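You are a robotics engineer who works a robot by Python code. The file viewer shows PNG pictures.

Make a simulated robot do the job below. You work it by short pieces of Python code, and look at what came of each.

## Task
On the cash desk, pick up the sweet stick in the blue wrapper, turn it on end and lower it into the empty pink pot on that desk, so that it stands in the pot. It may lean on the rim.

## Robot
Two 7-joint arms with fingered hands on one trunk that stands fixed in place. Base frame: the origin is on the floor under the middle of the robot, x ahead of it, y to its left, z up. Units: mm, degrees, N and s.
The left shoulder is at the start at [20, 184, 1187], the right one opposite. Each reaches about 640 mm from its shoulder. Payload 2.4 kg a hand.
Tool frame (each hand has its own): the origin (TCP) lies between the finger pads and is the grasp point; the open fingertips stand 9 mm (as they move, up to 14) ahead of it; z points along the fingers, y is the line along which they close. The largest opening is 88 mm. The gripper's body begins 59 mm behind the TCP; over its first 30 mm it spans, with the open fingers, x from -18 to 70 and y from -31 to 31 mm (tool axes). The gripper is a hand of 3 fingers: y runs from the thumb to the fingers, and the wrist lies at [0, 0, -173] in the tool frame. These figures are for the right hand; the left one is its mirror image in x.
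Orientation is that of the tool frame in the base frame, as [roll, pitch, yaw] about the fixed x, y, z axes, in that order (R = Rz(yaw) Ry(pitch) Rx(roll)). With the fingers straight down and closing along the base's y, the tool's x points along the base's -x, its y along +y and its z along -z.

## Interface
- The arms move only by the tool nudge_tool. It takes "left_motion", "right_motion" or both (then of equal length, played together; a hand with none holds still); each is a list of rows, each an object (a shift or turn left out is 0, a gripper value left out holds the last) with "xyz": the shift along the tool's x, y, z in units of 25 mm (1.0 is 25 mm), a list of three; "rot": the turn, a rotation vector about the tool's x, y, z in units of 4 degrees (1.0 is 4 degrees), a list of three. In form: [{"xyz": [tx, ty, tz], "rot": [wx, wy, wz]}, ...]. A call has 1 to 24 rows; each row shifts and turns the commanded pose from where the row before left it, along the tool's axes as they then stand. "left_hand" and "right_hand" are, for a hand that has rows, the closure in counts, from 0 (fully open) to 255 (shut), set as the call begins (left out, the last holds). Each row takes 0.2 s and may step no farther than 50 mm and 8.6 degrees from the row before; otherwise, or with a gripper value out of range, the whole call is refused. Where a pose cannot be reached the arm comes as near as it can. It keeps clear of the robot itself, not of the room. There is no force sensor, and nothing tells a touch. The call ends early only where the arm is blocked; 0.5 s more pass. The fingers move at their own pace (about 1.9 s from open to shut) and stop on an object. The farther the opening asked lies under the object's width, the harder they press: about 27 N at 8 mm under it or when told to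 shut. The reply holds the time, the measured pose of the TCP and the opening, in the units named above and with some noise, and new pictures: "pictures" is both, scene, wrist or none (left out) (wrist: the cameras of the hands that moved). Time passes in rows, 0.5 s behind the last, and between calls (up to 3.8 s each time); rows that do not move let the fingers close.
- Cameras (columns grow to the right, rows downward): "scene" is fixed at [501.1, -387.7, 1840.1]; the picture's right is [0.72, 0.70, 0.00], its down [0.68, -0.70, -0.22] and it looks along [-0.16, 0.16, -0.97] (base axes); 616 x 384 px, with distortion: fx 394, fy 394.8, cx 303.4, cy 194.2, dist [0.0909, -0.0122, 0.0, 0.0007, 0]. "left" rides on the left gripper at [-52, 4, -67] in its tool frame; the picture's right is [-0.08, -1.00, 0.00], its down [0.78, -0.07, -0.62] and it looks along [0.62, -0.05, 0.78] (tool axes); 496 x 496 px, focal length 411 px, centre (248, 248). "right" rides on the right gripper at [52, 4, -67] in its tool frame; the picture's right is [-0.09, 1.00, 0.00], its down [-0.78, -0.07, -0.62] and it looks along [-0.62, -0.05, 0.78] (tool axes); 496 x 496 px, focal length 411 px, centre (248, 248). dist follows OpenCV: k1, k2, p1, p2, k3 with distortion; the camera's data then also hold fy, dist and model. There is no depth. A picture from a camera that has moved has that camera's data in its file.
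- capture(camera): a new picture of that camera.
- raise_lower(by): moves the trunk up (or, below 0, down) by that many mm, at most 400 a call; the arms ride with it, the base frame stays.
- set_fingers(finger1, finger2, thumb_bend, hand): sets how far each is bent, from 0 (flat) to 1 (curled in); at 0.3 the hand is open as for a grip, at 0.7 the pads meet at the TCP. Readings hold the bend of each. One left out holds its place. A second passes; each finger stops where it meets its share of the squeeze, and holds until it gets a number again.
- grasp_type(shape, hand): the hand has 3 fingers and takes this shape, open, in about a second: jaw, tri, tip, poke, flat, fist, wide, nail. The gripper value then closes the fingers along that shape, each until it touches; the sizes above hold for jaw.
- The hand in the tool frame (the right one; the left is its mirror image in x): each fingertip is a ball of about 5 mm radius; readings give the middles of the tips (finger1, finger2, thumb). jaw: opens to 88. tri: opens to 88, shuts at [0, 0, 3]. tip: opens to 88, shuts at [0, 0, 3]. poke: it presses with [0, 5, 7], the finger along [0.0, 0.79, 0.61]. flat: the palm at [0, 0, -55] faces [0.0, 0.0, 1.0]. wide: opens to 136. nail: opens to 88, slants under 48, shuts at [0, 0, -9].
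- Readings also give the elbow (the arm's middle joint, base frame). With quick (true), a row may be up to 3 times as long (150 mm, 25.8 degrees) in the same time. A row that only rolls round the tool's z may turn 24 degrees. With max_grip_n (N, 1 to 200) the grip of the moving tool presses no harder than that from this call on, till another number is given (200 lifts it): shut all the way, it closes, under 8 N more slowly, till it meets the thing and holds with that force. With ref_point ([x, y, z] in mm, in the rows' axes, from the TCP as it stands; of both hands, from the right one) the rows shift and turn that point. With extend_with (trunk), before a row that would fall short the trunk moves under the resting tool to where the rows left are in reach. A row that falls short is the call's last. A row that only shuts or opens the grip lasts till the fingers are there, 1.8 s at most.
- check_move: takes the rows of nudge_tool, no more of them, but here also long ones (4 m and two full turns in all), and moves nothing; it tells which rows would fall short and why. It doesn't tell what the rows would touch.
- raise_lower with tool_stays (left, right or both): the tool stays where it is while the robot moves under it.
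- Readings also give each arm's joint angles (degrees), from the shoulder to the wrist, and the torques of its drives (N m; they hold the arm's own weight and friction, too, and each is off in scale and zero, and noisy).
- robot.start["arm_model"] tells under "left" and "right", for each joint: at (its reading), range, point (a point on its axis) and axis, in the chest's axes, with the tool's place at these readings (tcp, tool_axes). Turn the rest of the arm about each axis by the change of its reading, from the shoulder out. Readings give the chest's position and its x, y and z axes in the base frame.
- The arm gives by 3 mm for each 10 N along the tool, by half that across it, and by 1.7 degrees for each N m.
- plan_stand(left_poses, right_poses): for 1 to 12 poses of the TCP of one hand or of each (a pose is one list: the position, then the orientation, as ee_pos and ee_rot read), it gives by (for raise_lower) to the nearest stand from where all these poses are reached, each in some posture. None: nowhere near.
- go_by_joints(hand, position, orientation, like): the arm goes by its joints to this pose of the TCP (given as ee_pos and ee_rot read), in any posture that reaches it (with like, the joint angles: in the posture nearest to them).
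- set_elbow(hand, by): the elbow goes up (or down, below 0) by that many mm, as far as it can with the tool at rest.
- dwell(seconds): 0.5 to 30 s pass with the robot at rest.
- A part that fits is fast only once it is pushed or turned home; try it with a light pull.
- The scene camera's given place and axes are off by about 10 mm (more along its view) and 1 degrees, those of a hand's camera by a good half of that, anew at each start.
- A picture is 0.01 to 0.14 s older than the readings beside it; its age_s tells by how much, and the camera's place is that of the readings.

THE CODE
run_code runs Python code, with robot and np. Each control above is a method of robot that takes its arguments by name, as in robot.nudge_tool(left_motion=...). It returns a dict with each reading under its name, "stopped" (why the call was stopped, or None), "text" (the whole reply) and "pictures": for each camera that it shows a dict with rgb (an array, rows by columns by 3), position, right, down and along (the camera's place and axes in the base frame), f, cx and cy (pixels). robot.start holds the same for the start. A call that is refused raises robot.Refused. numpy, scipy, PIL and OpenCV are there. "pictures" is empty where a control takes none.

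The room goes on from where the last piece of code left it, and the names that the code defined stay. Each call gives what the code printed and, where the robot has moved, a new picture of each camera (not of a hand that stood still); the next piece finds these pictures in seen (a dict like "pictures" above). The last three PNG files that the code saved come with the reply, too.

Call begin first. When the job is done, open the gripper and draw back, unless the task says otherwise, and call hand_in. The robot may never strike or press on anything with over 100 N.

Request:
begin()

```text
The code runs in /workdir/runs/start0.
t: 0.0
left_ee_pos: [325.1, -31.7, 1264.1]
left_ee_rot: [180.0, -0.1, 180.0]
left_width: 87.8
left_shape: jaw
left_bend: [0.3, 0.3, 0.3]
left_fingertips: [[-8.1, 48.8, 3.2], [8.0, 49.2, 3.5], [0.1, -49.4, 2.9]]
left_joint angles: [131.6, -9.3, 84.9, 40.6, 127.1, 112.6, -34.4]
left_joint torques: [5.69, 1.92, 1.25, -1.23, 0.02, 0.04, 0.01]
left_elbow: [195.3, 120.8, 1339.6]
right_ee_pos: [269.5, -328.5, 1264.2]
right_ee_rot: [-180.0, -0.1, 180.0]
right_width: 88.0
right_shape: jaw
right_bend: [0.3, 0.3, 0.3]
right_fingertips: [[7.6, 48.8, 4.7], [-8.2, 48.9, 3.8], [0.8, -49.7, 2.6]]
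right_joint angles: [144.2, -15.6, -76.5, 81.6, -140.8, 100.9, 25.4]
right_joint torques: [4.16, -0.63, -2.18, -2.28, 0.01, 0.01, 0.06]
right_elbow: [164.5, -142.9, 1376.8]
trunk travel left (down, up): [-400.0, 430.0]
chest position: [0.3, 0.2, 1186.5]
chest axes: [[1.0, 0.0, -0.0003], [0.0, 1.0, 0.0001], [0.0003, -0.0001, 1.0]]
at 0 s; pictures: scene, right, left
```

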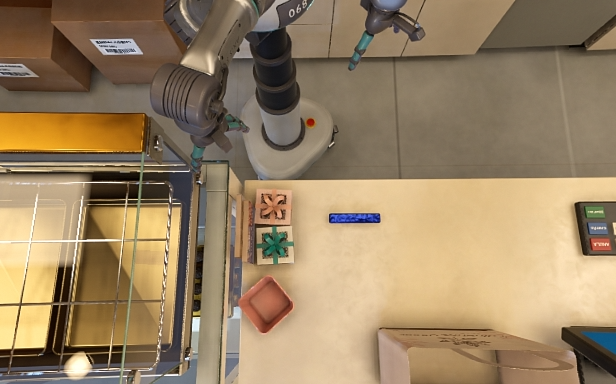

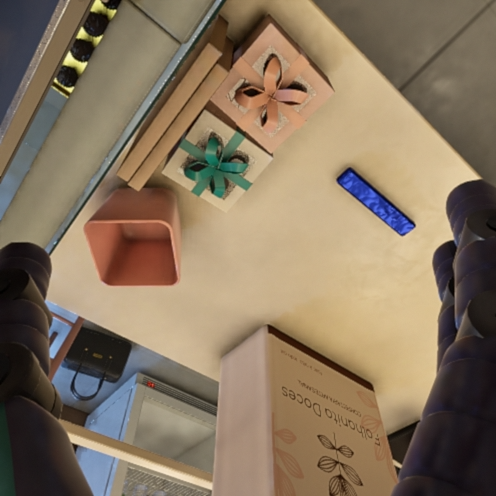

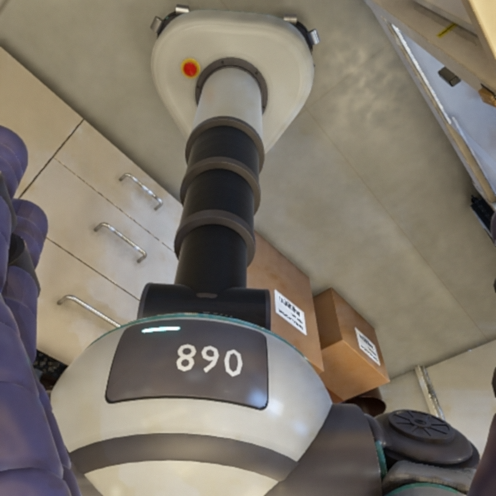

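```python
import numpy as np, cv2
from PIL import Image
from scipy.spatial.transform import Rotation as R
S=robot.start
print(S.keys())
for k,v in S['pictures'].items():
    print(k,{a:b for a,b in v.items() if a!='rgb'})
print(S['arm_model'])
def save(p,name,scale=2,crop=None):
    im=p['rgb']
    if crop: im=im[crop[1]:crop[3],crop[0]:crop[2]]
    Image.fromarray(im).resize((im.shape[1]*scale,im.shape[0]*scale),Image.BICUBIC).save(name)
save(S['pictures']['scene'],'a.png',2)
save(S['pictures']['right'],'b.png',2)
save(S['pictures']['scene'],'c.png',5,(200,160,420,360))
```

```text
dict_keys(['stopped', 'text', 't', 'left_ee_pos', 'left_ee_rot', 'left_width', 'left_shape', 'left_bend', 'left_fingertips', 'left_joint angles', 'left_joint torques', 'left_elbow', 'right_ee_pos', 'right_ee_rot', 'right_width', 'right_shape', 'right_bend', 'right_fingertips', 'right_joint angles', 'right_joint torques', 'right_elbow', 'trunk travel left (down, up)', 'chest position', 'chest axes', 'pictures', 'arm_model'])
scene {'position': array([ 501.1, -387.7, 1840.1]), 'right': array([0.7153, 0.6988, 0.    ]), 'down': array([ 0.6811, -0.6971, -0.224 ]), 'along': array([-0.1565,  0.1602, -0.9746]), 'f': 394.0, 'cx': 303.4, 'cy': 194.2, 'fy': 394.8, 'dist': array([ 0.0909, -0.0122,  0.    ,  0.0007,  0.    ]), 'model': 'radial', 'age_s': 0.092}
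right {'position': array([ 218.1, -325.1, 1330.5]), 'right': array([8.540e-02, 9.963e-01, 2.000e-04]), 'down': array([ 0.7815, -0.0671,  0.6202]), 'along': array([ 0.6179, -0.0528, -0.7845]), 'f': 410.6, 'cx': 248.0, 'cy': 248.0, 'age_s': 0.111}
left {'position': array([ 377.1,  -27. , 1331.4]), 'right': array([ 0.0848, -0.9964, -0.    ]), 'down': array([-0.7801, -0.0664,  0.6221]), 'along': array([-0.6199, -0.0527, -0.7829]), 'f': 410.6, 'cx': 248.0, 'cy': 248.0, 'age_s': 0.077}
{'left': {'at': [131.55, -9.25, 84.91, 40.58, 127.12, 112.64, -34.39], 'range': [[-66.0, 170.0], [-23.0, 147.0], [-147.0, 147.0], [2.0, 144.0], [-164.0, 164.0], [-115.0, 115.0], [-172.0, 172.0]], 'point': [[19.7, 123.3, 0.2], [19.7, 184.4, 0.2], [72.7, 172.9, 47.2], [194.7, 120.2, 152.3], [245.4, 83.2, 194.2], [323.6, -31.1, 252.0], [323.6, -31.1, 197.0]], 'axis': [[0.0, -1.0, 0.0001], [-0.6635, 0.0001, 0.7482], [-0.7384, 0.1607, -0.6549], [0.6716, 0.0875, -0.7358], [-0.5212, 0.7616, -0.3852], [0.8252, 0.5648, 0.0001], [-0.0002, 0.0001, 1.0]], 'slides': [False, False, False, False, False, False, False], 'tcp': [323.7, -31.1, 78.9], 'tool_axes': [[-1.0, 0.0001, -0.0002], [0.0001, 1.0, -0.0001], [0.0002, -0.0001, -1.0]]}, 'right': {'at': [144.16, -15.61, -76.53, 81.57, -140.84, 100.91, 25.43], 'range': [[-66.0, 170.0], [-23.0, 147.0], [-147.0, 147.0], [2.0, 144.0], [-164.0, 164.0], [-115.0, 115.0], [-172.0, 172.0]], 'point': [[19.7, -123.1, 0.2], [19.7, -184.2, 0.2], [60.2, -164.9, 56.3], [163.5, -144.4, 189.0], [206.5, -196.5, 222.4], [269.8, -329.6, 250.8], [269.8, -329.7, 195.8]], 'axis': [[0.0, -1.0, 0.0001], [0.8108, 0.0, -0.5853], [0.5637, 0.2692, 0.7809], [0.7518, 0.2243, -0.62], [0.421, -0.887, 0.1896], [0.9034, 0.4288, 0.0], [0.0002, -0.0003, -1.0]], 'slides': [False, False, False, False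, False, False, False], 'tcp': [269.8, -329.7, 77.8], 'tool_axes': [[-1.0, 0.0006, -0.0002], [0.0006, 1.0, -0.0003], [0.0002, -0.0003, -1.0]]}}
at 0 s; pictures: a.png, b.png, c.png
```

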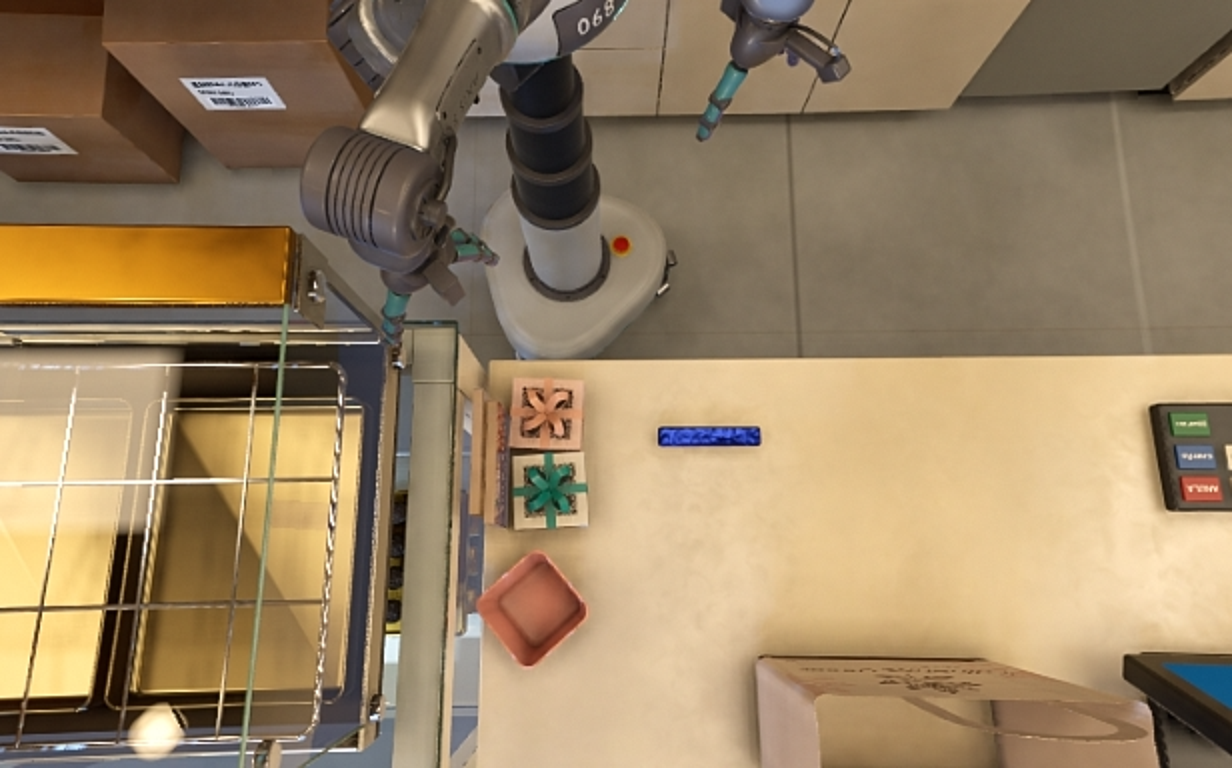

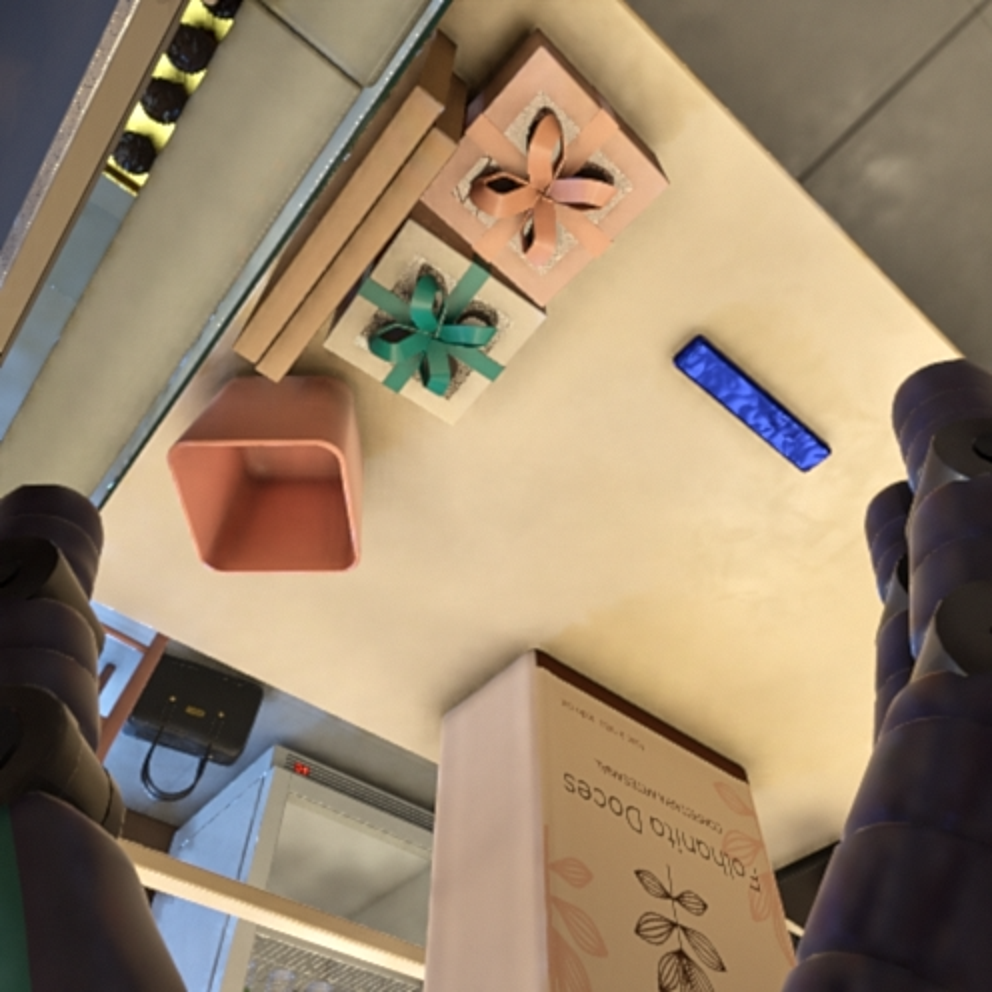

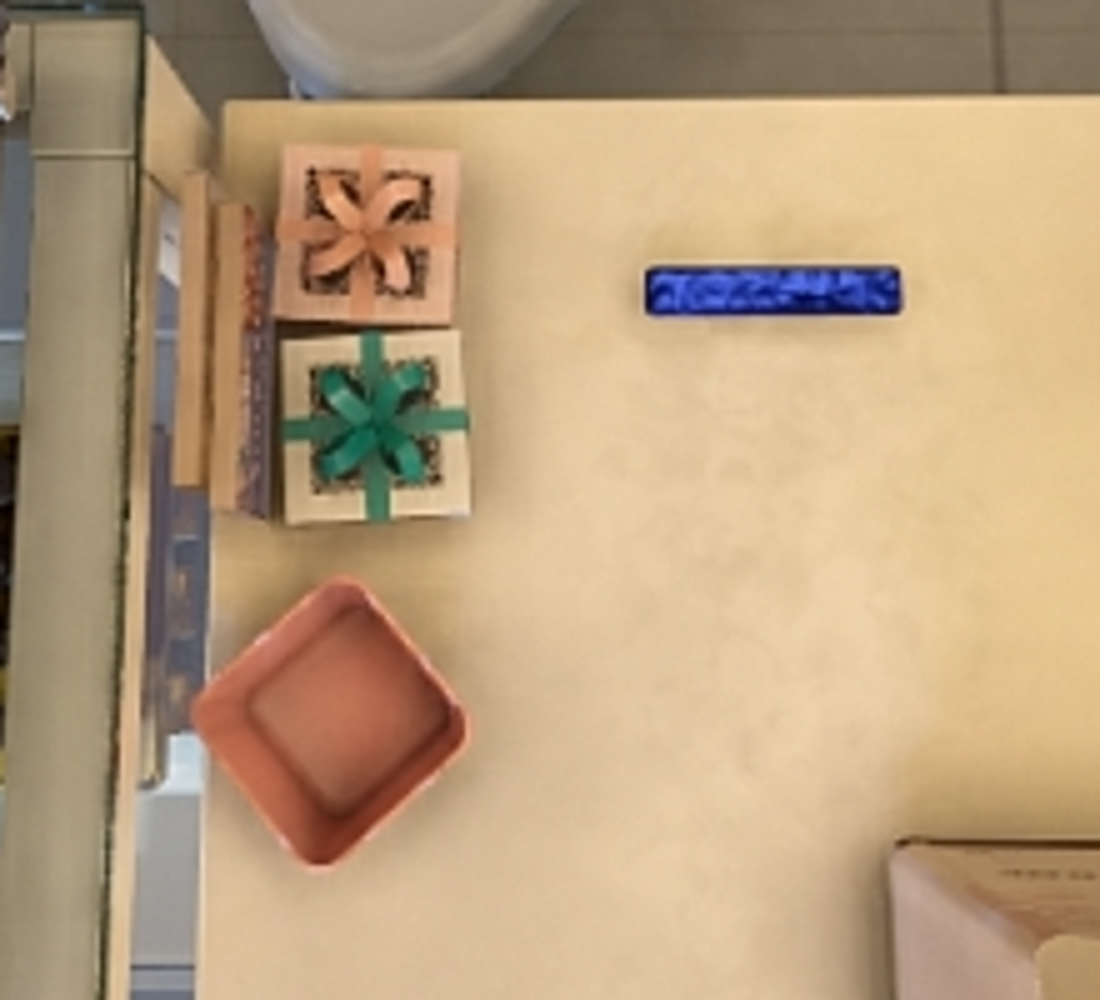

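```python
def ray(p,u,v):
    f=p['f']; fy=p.get('fy',f)
    if 'dist' in p and p['dist'] is not None:
        K=np.array([[f,0,p['cx']],[0,fy,p['cy']],[0,0,1]])
        x,y=cv2.undistortPoints(np.array([[[u,v]]],float),K,np.array(p['dist']))[0,0]
    else:
        x,y=(u-p['cx'])/f,(v-p['cy'])/fy
    d=np.array(p['along'])+x*np.array(p['right'])+y*np.array(p['down'])
    return np.array(p['position'],float),d/np.linalg.norm(d)
def tri(*obs):
    A=np.zeros((3,3));b=np.zeros(3);rs=[]
    for p,u,v in obs:
        o,d=ray(p,u,v);M=np.eye(3)-np.outer(d,d);A+=M;b+=M@o;rs.append((o,M))
    X=np.linalg.solve(A,b)
    return X.round(1),[round(float(np.linalg.norm(M@(X-o))),1) for o,M in rs]
def onz(p,u,v,z):
    o,d=ray(p,u,v);return (o+d*(z-o[2])/d[2]).round(1)
def proj(p,X):
    d=np.array(X,float)-p['position'];z=d@p['along'];x=d@p['right']/z;y=d@p['down']/z
    if 'dist' in p and p['dist'] is not None:
        k1,k2,p1,p2,k3=p['dist'];r2=x*x+y*y;s=1+k1*r2+k2*r2*r2+k3*r2**3
        x,y=x*s+2*p1*x*y+p2*(r2+2*x*x),y*s+p1*(r2+2*y*y)+2*p2*x*y
    return np.array([p['cx']+p['f']*x,p['cy']+p.get('fy',p['f'])*y])
sc=S['pictures']['scene'];r0=S['pictures']['right']
def c5(x,y): return (200+x/5-.5,160+y/5-.5)
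print('stick A',tri((sc,*c5(647,290)),(r0,686/2,348/2)))
print('stick B',tri((sc,*c5(903,290)),(r0,819/2,460/2)))
print('pot rim',tri((sc,*c5(343,577)),(r0,343/2,443/2)), tri((sc,*c5(343,577)),(r0,170/2,445/2)))
print('pot rim 1',tri((sc,*c5(470,728)),(r0,356/2,567/2)), tri((sc,*c5(470,728)),(r0,343/2,443/2)))
print('pot rim 2',tri((sc,*c5(320,868)),(r0,206/2,568/2)), tri((sc,*c5(320,868)),(r0,356/2,567/2)))
print('pot rim 3',tri((sc,*c5(193,715)),(r0,170/2,445/2)), tri((sc,*c5(193,715)),(r0,206/2,568/2)))
print('green box',tri((sc,*c5(470,515)),(r0,452/2,424/2)),tri((sc,*c5(458,330)),(r0,545/2,312/2)))
print('pink box',tri((sc,*c5(460,152)),(r0,668/2,183/2)))
print('bag',tri((sc,*c5(897,843)),(r0,535/2,650/2)))
```

```text
stick A (array([ 437.1, -239.3,  935.5]), [2.1, 2.1])
stick B (array([ 521.9, -155. ,  931. ]), [1.7, 1.7])
pot rim (array([ 435.2, -420.7, 1004.7]), [3.2, 3.2]) (array([ 418.9, -449.2, 1047.5]), [33.0, 33.0])
pot rim 1 (array([ 514.1, -427.6, 1007.6]), [1.7, 1.7]) (array([ 512.8, -442. ,  893.4]), [7.5, 7.5])
pot rim 2 (array([ 508.3, -507.5, 1007.3]), [0.7, 0.7]) (array([ 515.3, -468.3, 1004.5]), [40.6, 40.6])
pot rim 3 (array([ 430.1, -502.8, 1003.8]), [1.5, 1.5]) (array([ 441.4, -480.8, 1078.3]), [14.0, 14.0])
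green box (array([ 452.2, -368.3,  969.9]), [0.1, 0.1]) (array([ 391.9, -315.8,  972.5]), [0.9, 0.9])
pink box (array([ 336. , -259.4,  974.2]), [2.3, 2.3])
bag (array([ 680.6, -336.2,  928.3]), [0.3, 0.3])
at 0 s; pictures: none, as the robot has not moved
```

```python
U=np.array([.7153,.6988,0]);V=np.array([.6988,-.7153,0])
def uvz(X): X=np.array(X);return np.array([X@U,X@V,X[2]]).round(1)
def T(*o):
    X,e=tri(*o);return X,uvz(X),e
print('seam',T((sc,*c5(132,155)),(r0,362/2,88/2)),T((sc,*c5(32,152)),(r0,262/2,5/2)))
print('card1',T((sc,*c5(175,485)),(r0,235/2,350/2)),T((sc,*c5(187,172)),(r0,418/2,85/2)))
print('card2',T((sc,*c5(213,508)),(r0,257/2,368/2)))
save(sc,'a.png',4,(0,60,280,384))
save(S['pictures']['left'],'b.png',2)
```

```text
seam (array([ 266.3, -365.2, 1087.3]), array([ -64.7,  447.3, 1087.3]), [0.5, 0.5]) (array([ 242.4, -388.3, 1095.5]), array([ -98. ,  447.1, 1095.5]), [3.2, 3.2])
card1 (array([ 364. , -442.5, 1040.4]), array([ -48.8,  570.9, 1040.4]), [1.6, 1.6]) (array([ 275. , -353.6, 1047.1]), array([ -50.4,  445.1, 1047.1]), [1.0, 1.0])
card2 (array([ 379.3, -439.6, 1028.6]), array([ -35.9,  579.5, 1028.6]), [0.8, 0.8])
at 0 s; pictures: a.png, b.png
```

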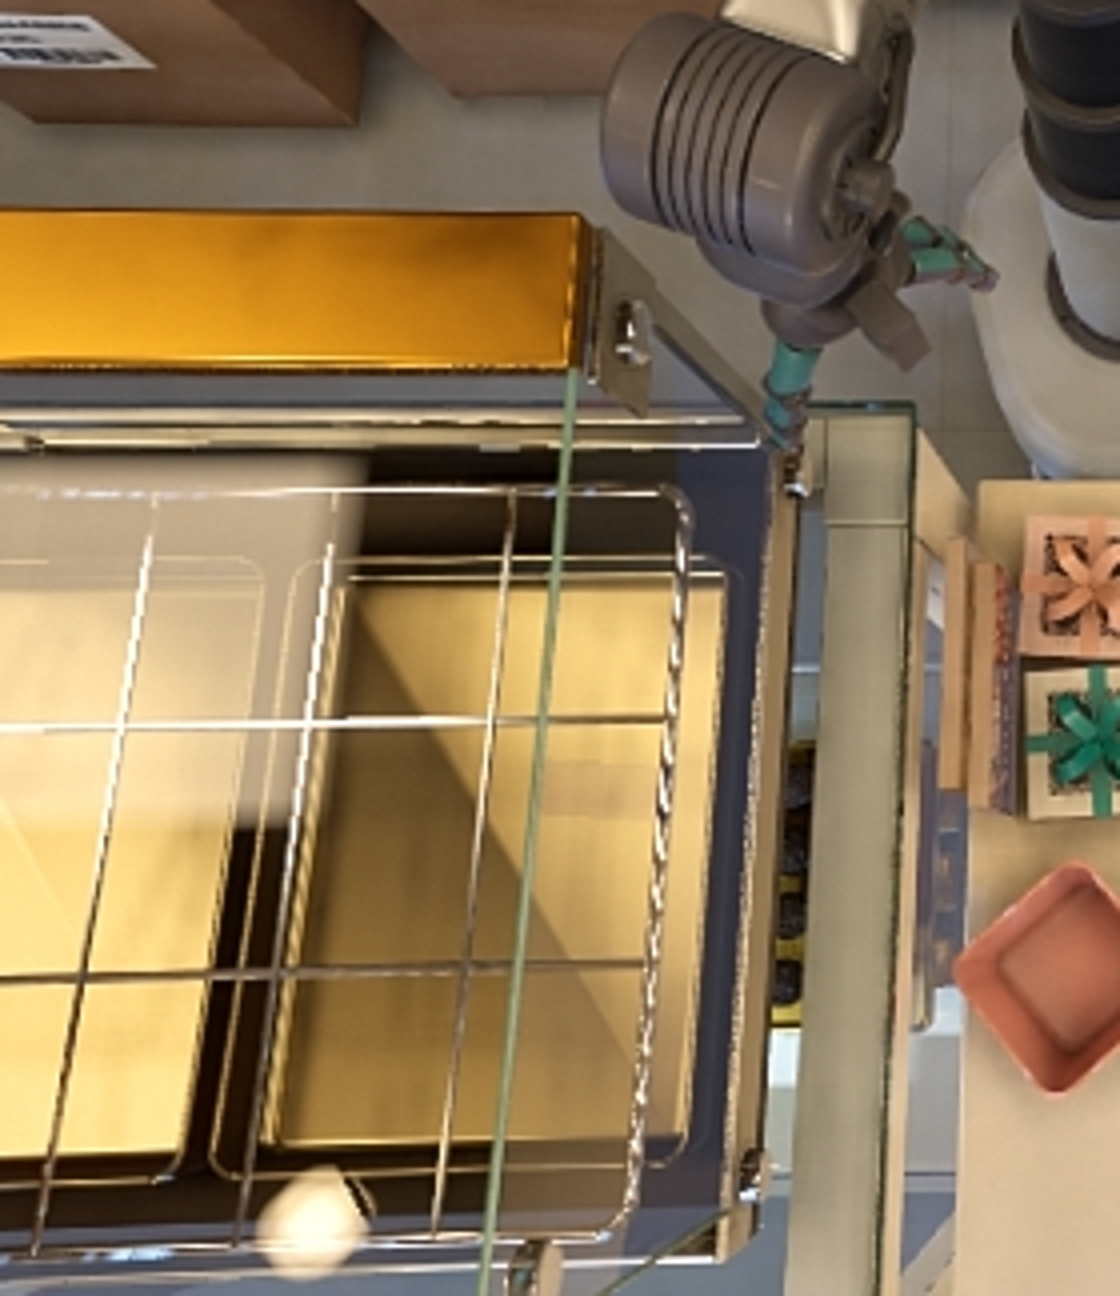

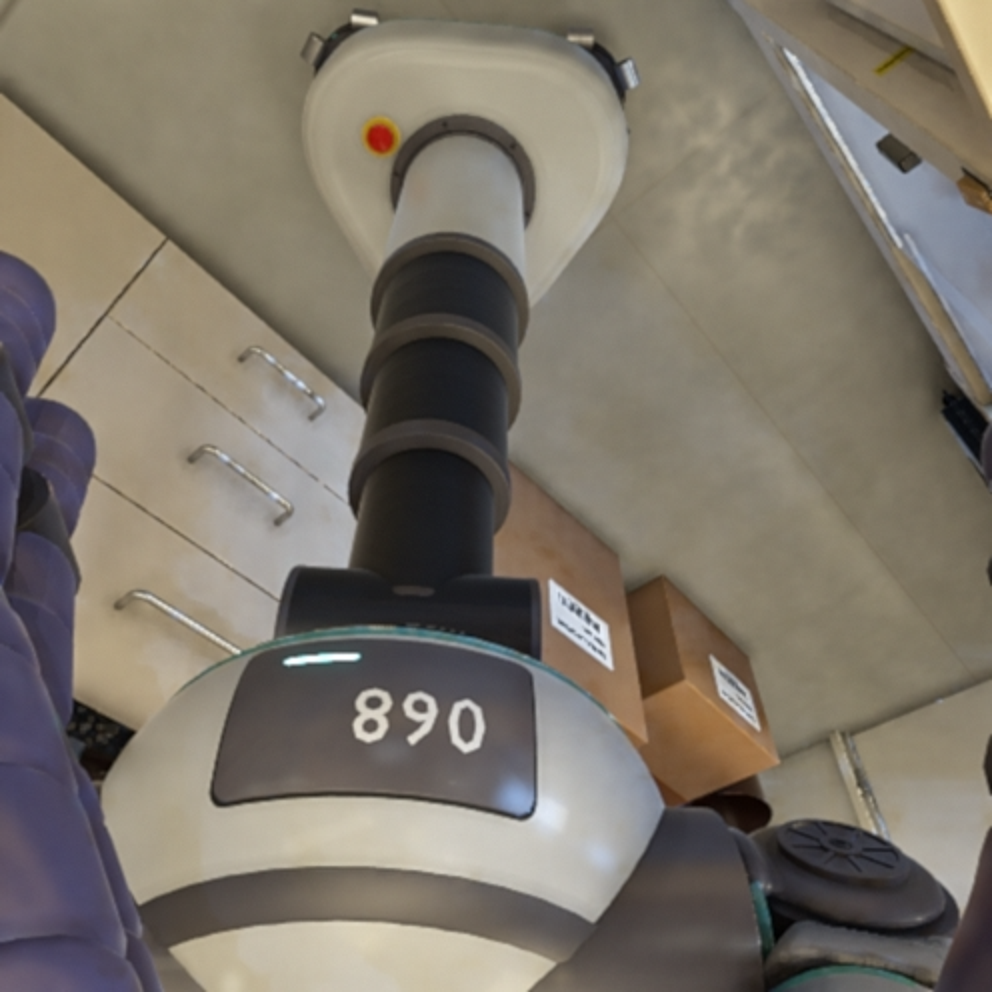

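```python
last=S
def Rm(rpy): return R.from_euler('xyz',rpy,degrees=True).as_matrix()
def rpy(M): return R.from_matrix(M).as_euler('xyz',degrees=True)
def pose(h='right',r=None):
    r=r or last
    return np.array(r[h+'_ee_pos'],float),Rm(r[h+'_ee_rot'])
def rows_to(p0,R0,p1,R1,step=25,dang=5,n=None):
    rv=R.from_matrix(R0.T@R1).as_rotvec()
    if n is None: n=max(1,int(np.ceil(max(np.linalg.norm(p1-p0)/step,np.degrees(np.linalg.norm(rv))/dang))))
    rows=[];Rc=R0.copy()
    for i in range(n):
        rows.append({'xyz':(Rc.T@((p1-p0)/n)/25).tolist(),'rot':(np.degrees(rv/n)/4).tolist()})
        Rc=Rc@R.from_rotvec(rv/n).as_matrix()
    return rows
def show(r,h='right'):
    print('t',r['t'],'stopped',r['stopped'])
    for k in ['ee_pos','ee_rot','width','fingertips','joint angles','joint torques','elbow']:
        print(' ',k,r[h+'_'+k])
    print('  tcp uvz',uvz(r[h+'_ee_pos']),'elbow uvz',uvz(r[h+'_elbow']),'chest',r['chest position'])
def move(p1,R1=None,h='right',step=25,dang=5,quiet=False,**kw):
    global last
    p0,R0=pose(h)
    if R1 is None:R1=R0
    rows=rows_to(p0,R0,np.array(p1,float),R1,step,dang)
    for i in range(0,len(rows),24):
        last=robot.nudge_tool(**{h+'_motion':rows[i:i+24]},**kw)
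        if last['stopped']: print(last['text']);break
    if not quiet: show(last,h)
    return last
DOWN=np.array([0,0,-1.])
def Rpick(a,th):
    a=np.array(a,float);a/=np.linalg.norm(a);t=np.radians(th)
    z=np.cos(t)*DOWN+np.sin(t)*a;x=-np.cos(t)*a+np.sin(t)*DOWN
    return np.column_stack([x,np.cross(z,x),z])
def Rplace(head,pit):
    a=np.array([np.cos(np.radians(head)),np.sin(np.radians(head)),0]);t=np.radians(pit)
    z=np.cos(t)*a+np.sin(t)*DOWN;x=np.sin(t)*a-np.cos(t)*DOWN
    return np.column_stack([x,np.cross(z,x),z])
AM=S['arm_model']['right']
def fk(q,chest=np.array([0,0,1186.5])):
    Tm=np.eye(4);pts=[]
    for i in range(7):
        p=np.array(AM['point'][i]);pts.append((Tm@np.r_[p,1])[:3]+chest)
        M=R.from_rotvec(np.array(AM['axis'][i])*np.radians(q[i]-AM['at'][i])).as_matrix()
        A=np.eye(4);A[:3,:3]=M;A[:3,3]=p-M@p;Tm=Tm@A
    return (Tm@np.r_[AM['tcp'],1])[:3]+chest,Tm[:3,:3]@np.array(AM['tool_axes']).T,pts
print('wrist reach',[ (a,np.linalg.norm(fk([0,0,0,a,0,0,0])[2][5]-fk([0,0,0,a,0,0,0])[2][1]).round()) for a in (2,10,20,30,40,60,80)])
P=[[448,-228,934]+rpy(Rpick(U,10)).tolist(),[448,-228,1080]+rpy(Rpick(U,10)).tolist(),[490,-490,1030]+rpy(Rplace(-50,24)).tolist(),[472,-465,1140]+rpy(Rplace(-50,10)).tolist()]
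print(P)
print(robot.plan_stand(right_poses=P))
p0,R0=pose()
rows=rows_to(p0,R0,np.array([430,-245,1100.]),Rpick(U,10))
print(robot.check_move(right_motion=rows)['text'])
```

```text
wrist reach [(2, np.float64(461.0)), (10, np.float64(463.0)), (20, np.float64(462.0)), (30, np.float64(458.0)), (40, np.float64(450.0)), (60, np.float64(425.0)), (80, np.float64(386.0))]
[[448, -228, 934, -180.0, 10.000000000000002, -135.66850821154532], [448, -228, 1080, -180.0, 10.000000000000002, -135.66850821154532], [490, -490, 1030, -179.99999999999997, -66.0, -50.00000000000002], [472, -465, 1140, -179.99999999999997, -80.0, -50.00000000000002]]
{'stopped': None, 'text': 'by: 0.0', 'by': 0.0, 'pictures': {}}
every row is in reach
right fingertips at the last pose, as now bent (base frame): [[392.0, -216.0, 1095.0], [403.0, -205.0, 1098.0], [466.0, -282.0, 1098.0]]
at 0 s; pictures: scene
```

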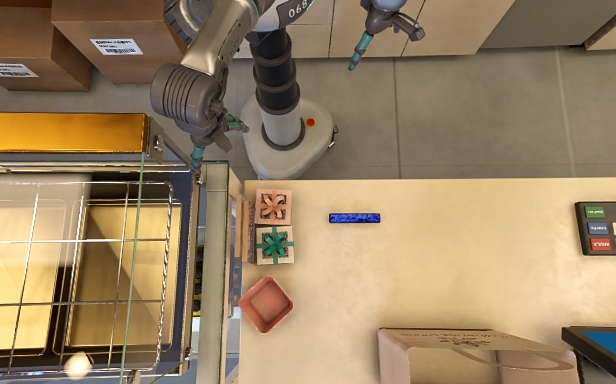

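```python
move([420,-250,1200],Rpick(U,10))
v1=robot.capture(camera='right')['pictures']['right']
save(v1,'a.png',2)
```

```text
t 2.5 stopped None
  ee_pos [420.9, -251.6, 1199.4]
  ee_rot [-179.8, 10.2, -135.5]
  width 88.0
  fingertips [[7.6, 48.8, 4.7], [-8.2, 48.9, 3.8], [0.8, -49.7, 2.6]]
  joint angles [130.8, -11.2, -56.7, 57.2, -125.0, 93.0, 10.5]
  joint torques [5.9, 0.02, -1.89, -2.23, 0.18, 0.06, 0.09]
  elbow [211.7, -158.9, 1332.2]
  tcp uvz [ 125.3  474.1 1199.4] elbow uvz [  40.4  261.6 1332.2] chest [0.2, 0.3, 1186.5]
at 2 s; pictures: scene, right, a.png
```

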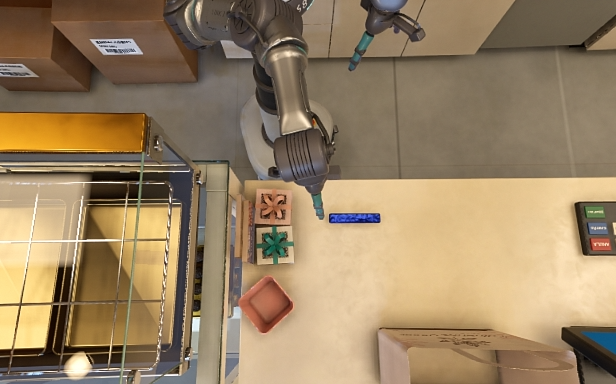

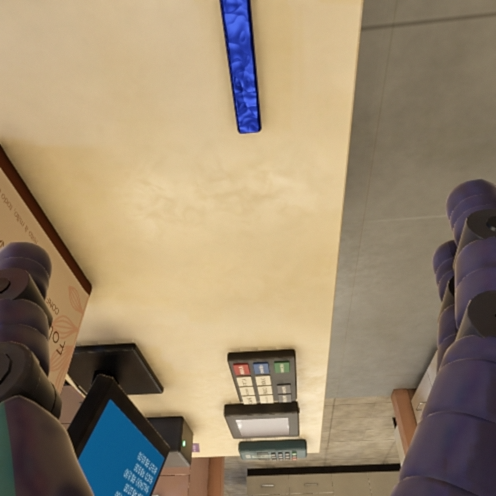

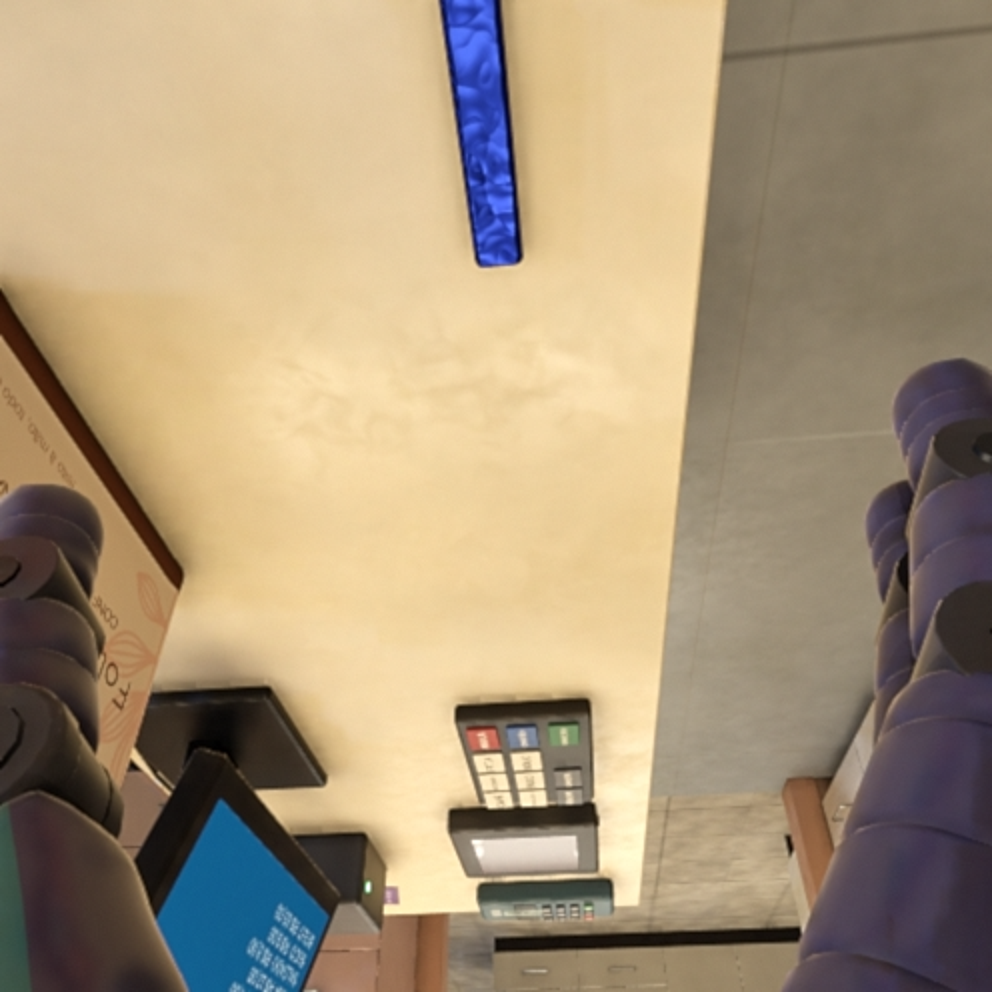

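```python
def UVZ(u,v,z): return u*U+v*V+np.array([0,0,z])
def cap(c='right'): return robot.capture(camera=c)['pictures'][c]
move(UVZ(125,476,1050),Rpick(U,0),quiet=True); v2=cap()
move(UVZ(125,426,1020),Rpick(U,0),quiet=True); v3=cap()
move(UVZ(125,526,1020),Rpick(U,0)); v4=cap()
save(v2,'a.png',2);save(v3,'b.png',2);save(v4,'c.png',2)
```

```text
t 6.7 stopped None
  ee_pos [457.8, -288.6, 1018.6]
  ee_rot [179.8, 0.0, -135.6]
  width 88.0
  fingertips [[7.6, 48.8, 4.7], [-8.2, 48.9, 3.8], [0.8, -49.7, 2.6]]
  joint angles [104.5, -0.2, -45.5, 40.1, -134.6, 76.1, 17.5]
  joint torques [8.08, -0.8, -1.47, -2.39, 0.07, 0.08, 0.11]
  elbow [255.6, -203.4, 1227.5]
  tcp uvz [ 125.8  526.3 1018.6] elbow uvz [  40.7  324.1 1227.5] chest [0.3, 0.4, 1186.3]
at 7 s; pictures: scene, right, a.png, b.png, c.png
```

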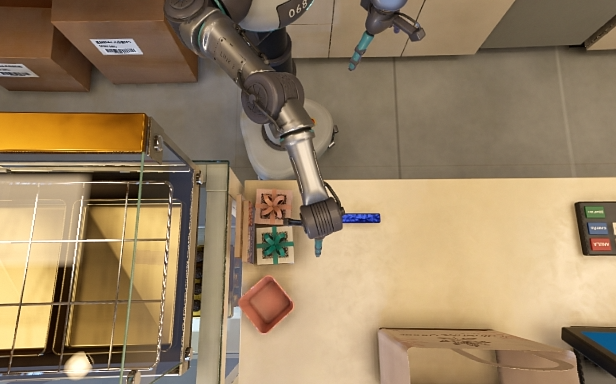

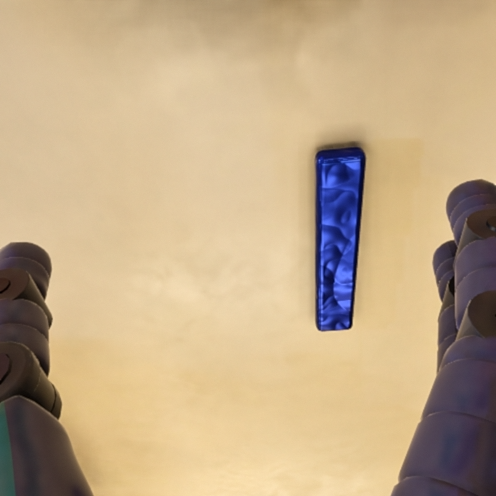

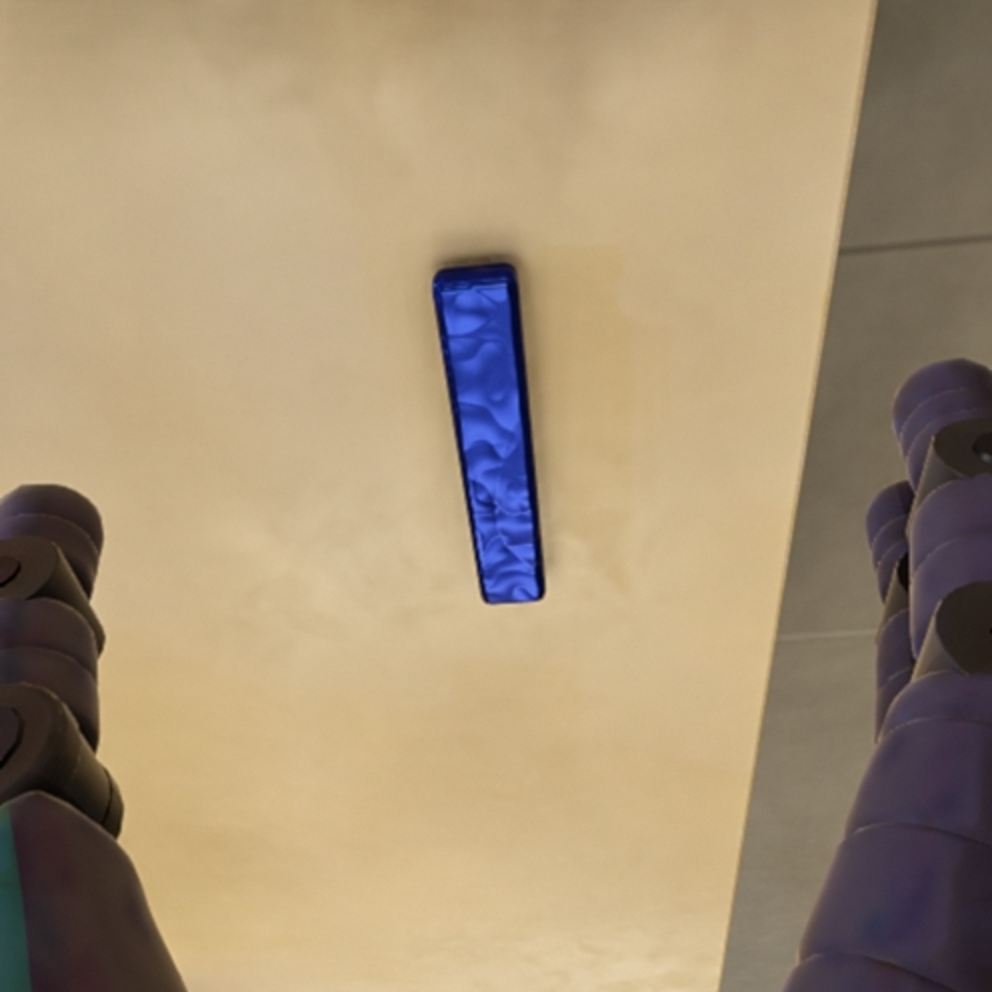

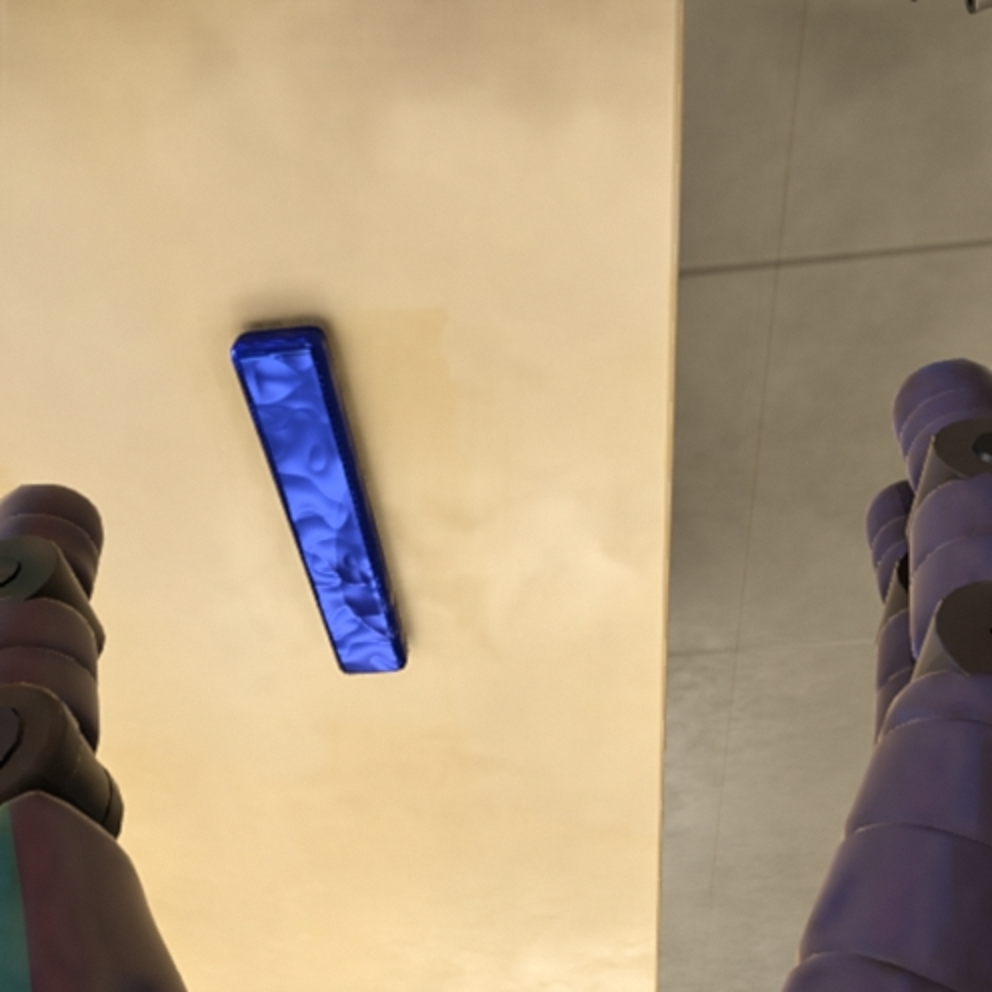

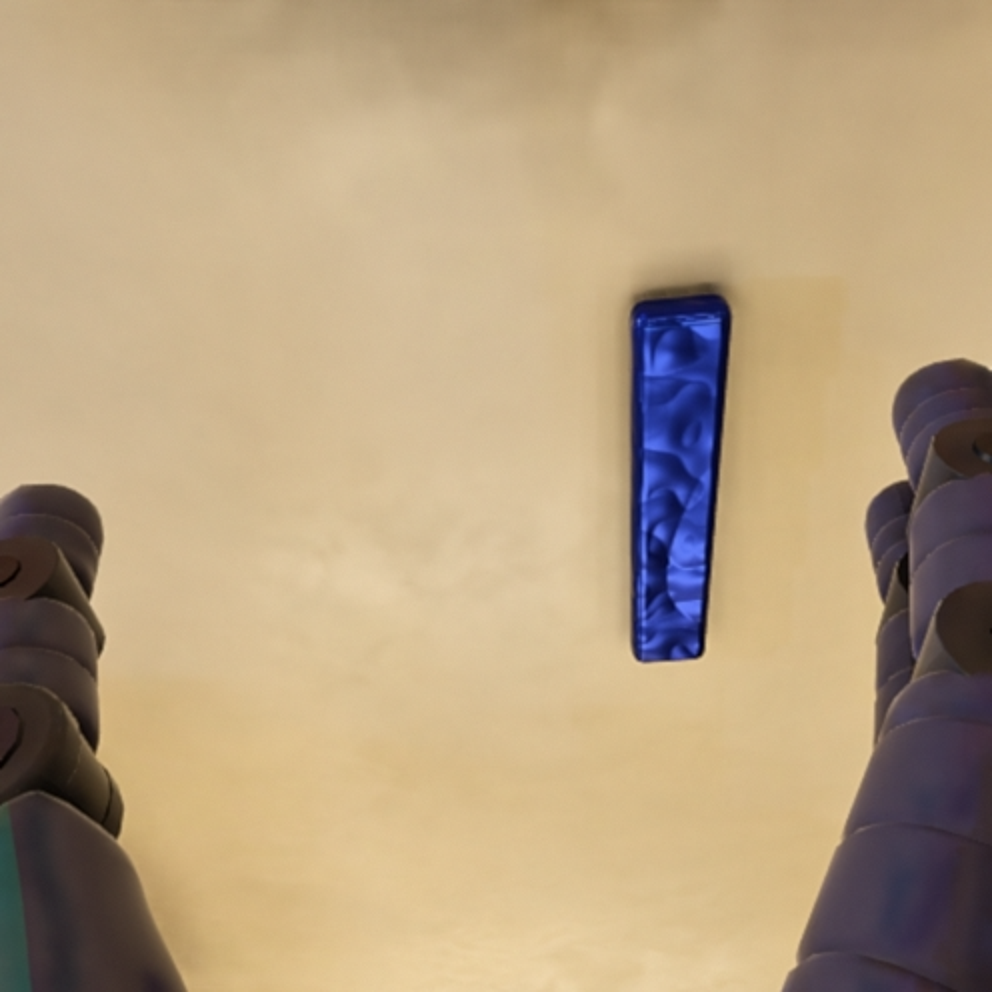

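```python
def hd(a): return np.array([np.cos(np.radians(a)),np.sin(np.radians(a)),0])
move(UVZ(135,480,1100),Rpick(U,0),quiet=True)
move(UVZ(190,420,1080),Rpick(V,0),quiet=True); v5=cap()
move(UVZ(110,520,1110),Rpick(hd(-75),0),quiet=True); v6=cap()
move(UVZ(50,540,1110),Rpick(V,0)); v7=cap()
save(v5,'a.png',2);save(v6,'b.png',2);save(v7,'c.png',2)
```

```text
t 15.4 stopped None
  ee_pos [412.7, -351.8, 1110.1]
  ee_rot [179.9, -0.3, 134.7]
  width 88.0
  fingertips [[7.6, 48.8, 4.7], [-8.2, 48.9, 3.8], [0.8, -49.7, 2.6]]
  joint angles [121.6, 5.1, -47.1, 51.1, -143.1, 81.6, 96.0]
  joint torques [6.98, -1.42, -1.49, -2.44, 0.01, 0.01, 0.07]
  elbow [231.5, -226.5, 1297.5]
  tcp uvz [  49.4  540.  1110.1] elbow uvz [   7.3  323.8 1297.5] chest [0.5, 0.2, 1187.6]
at 15 s; pictures: scene, right, a.png, b.png, c.png
```

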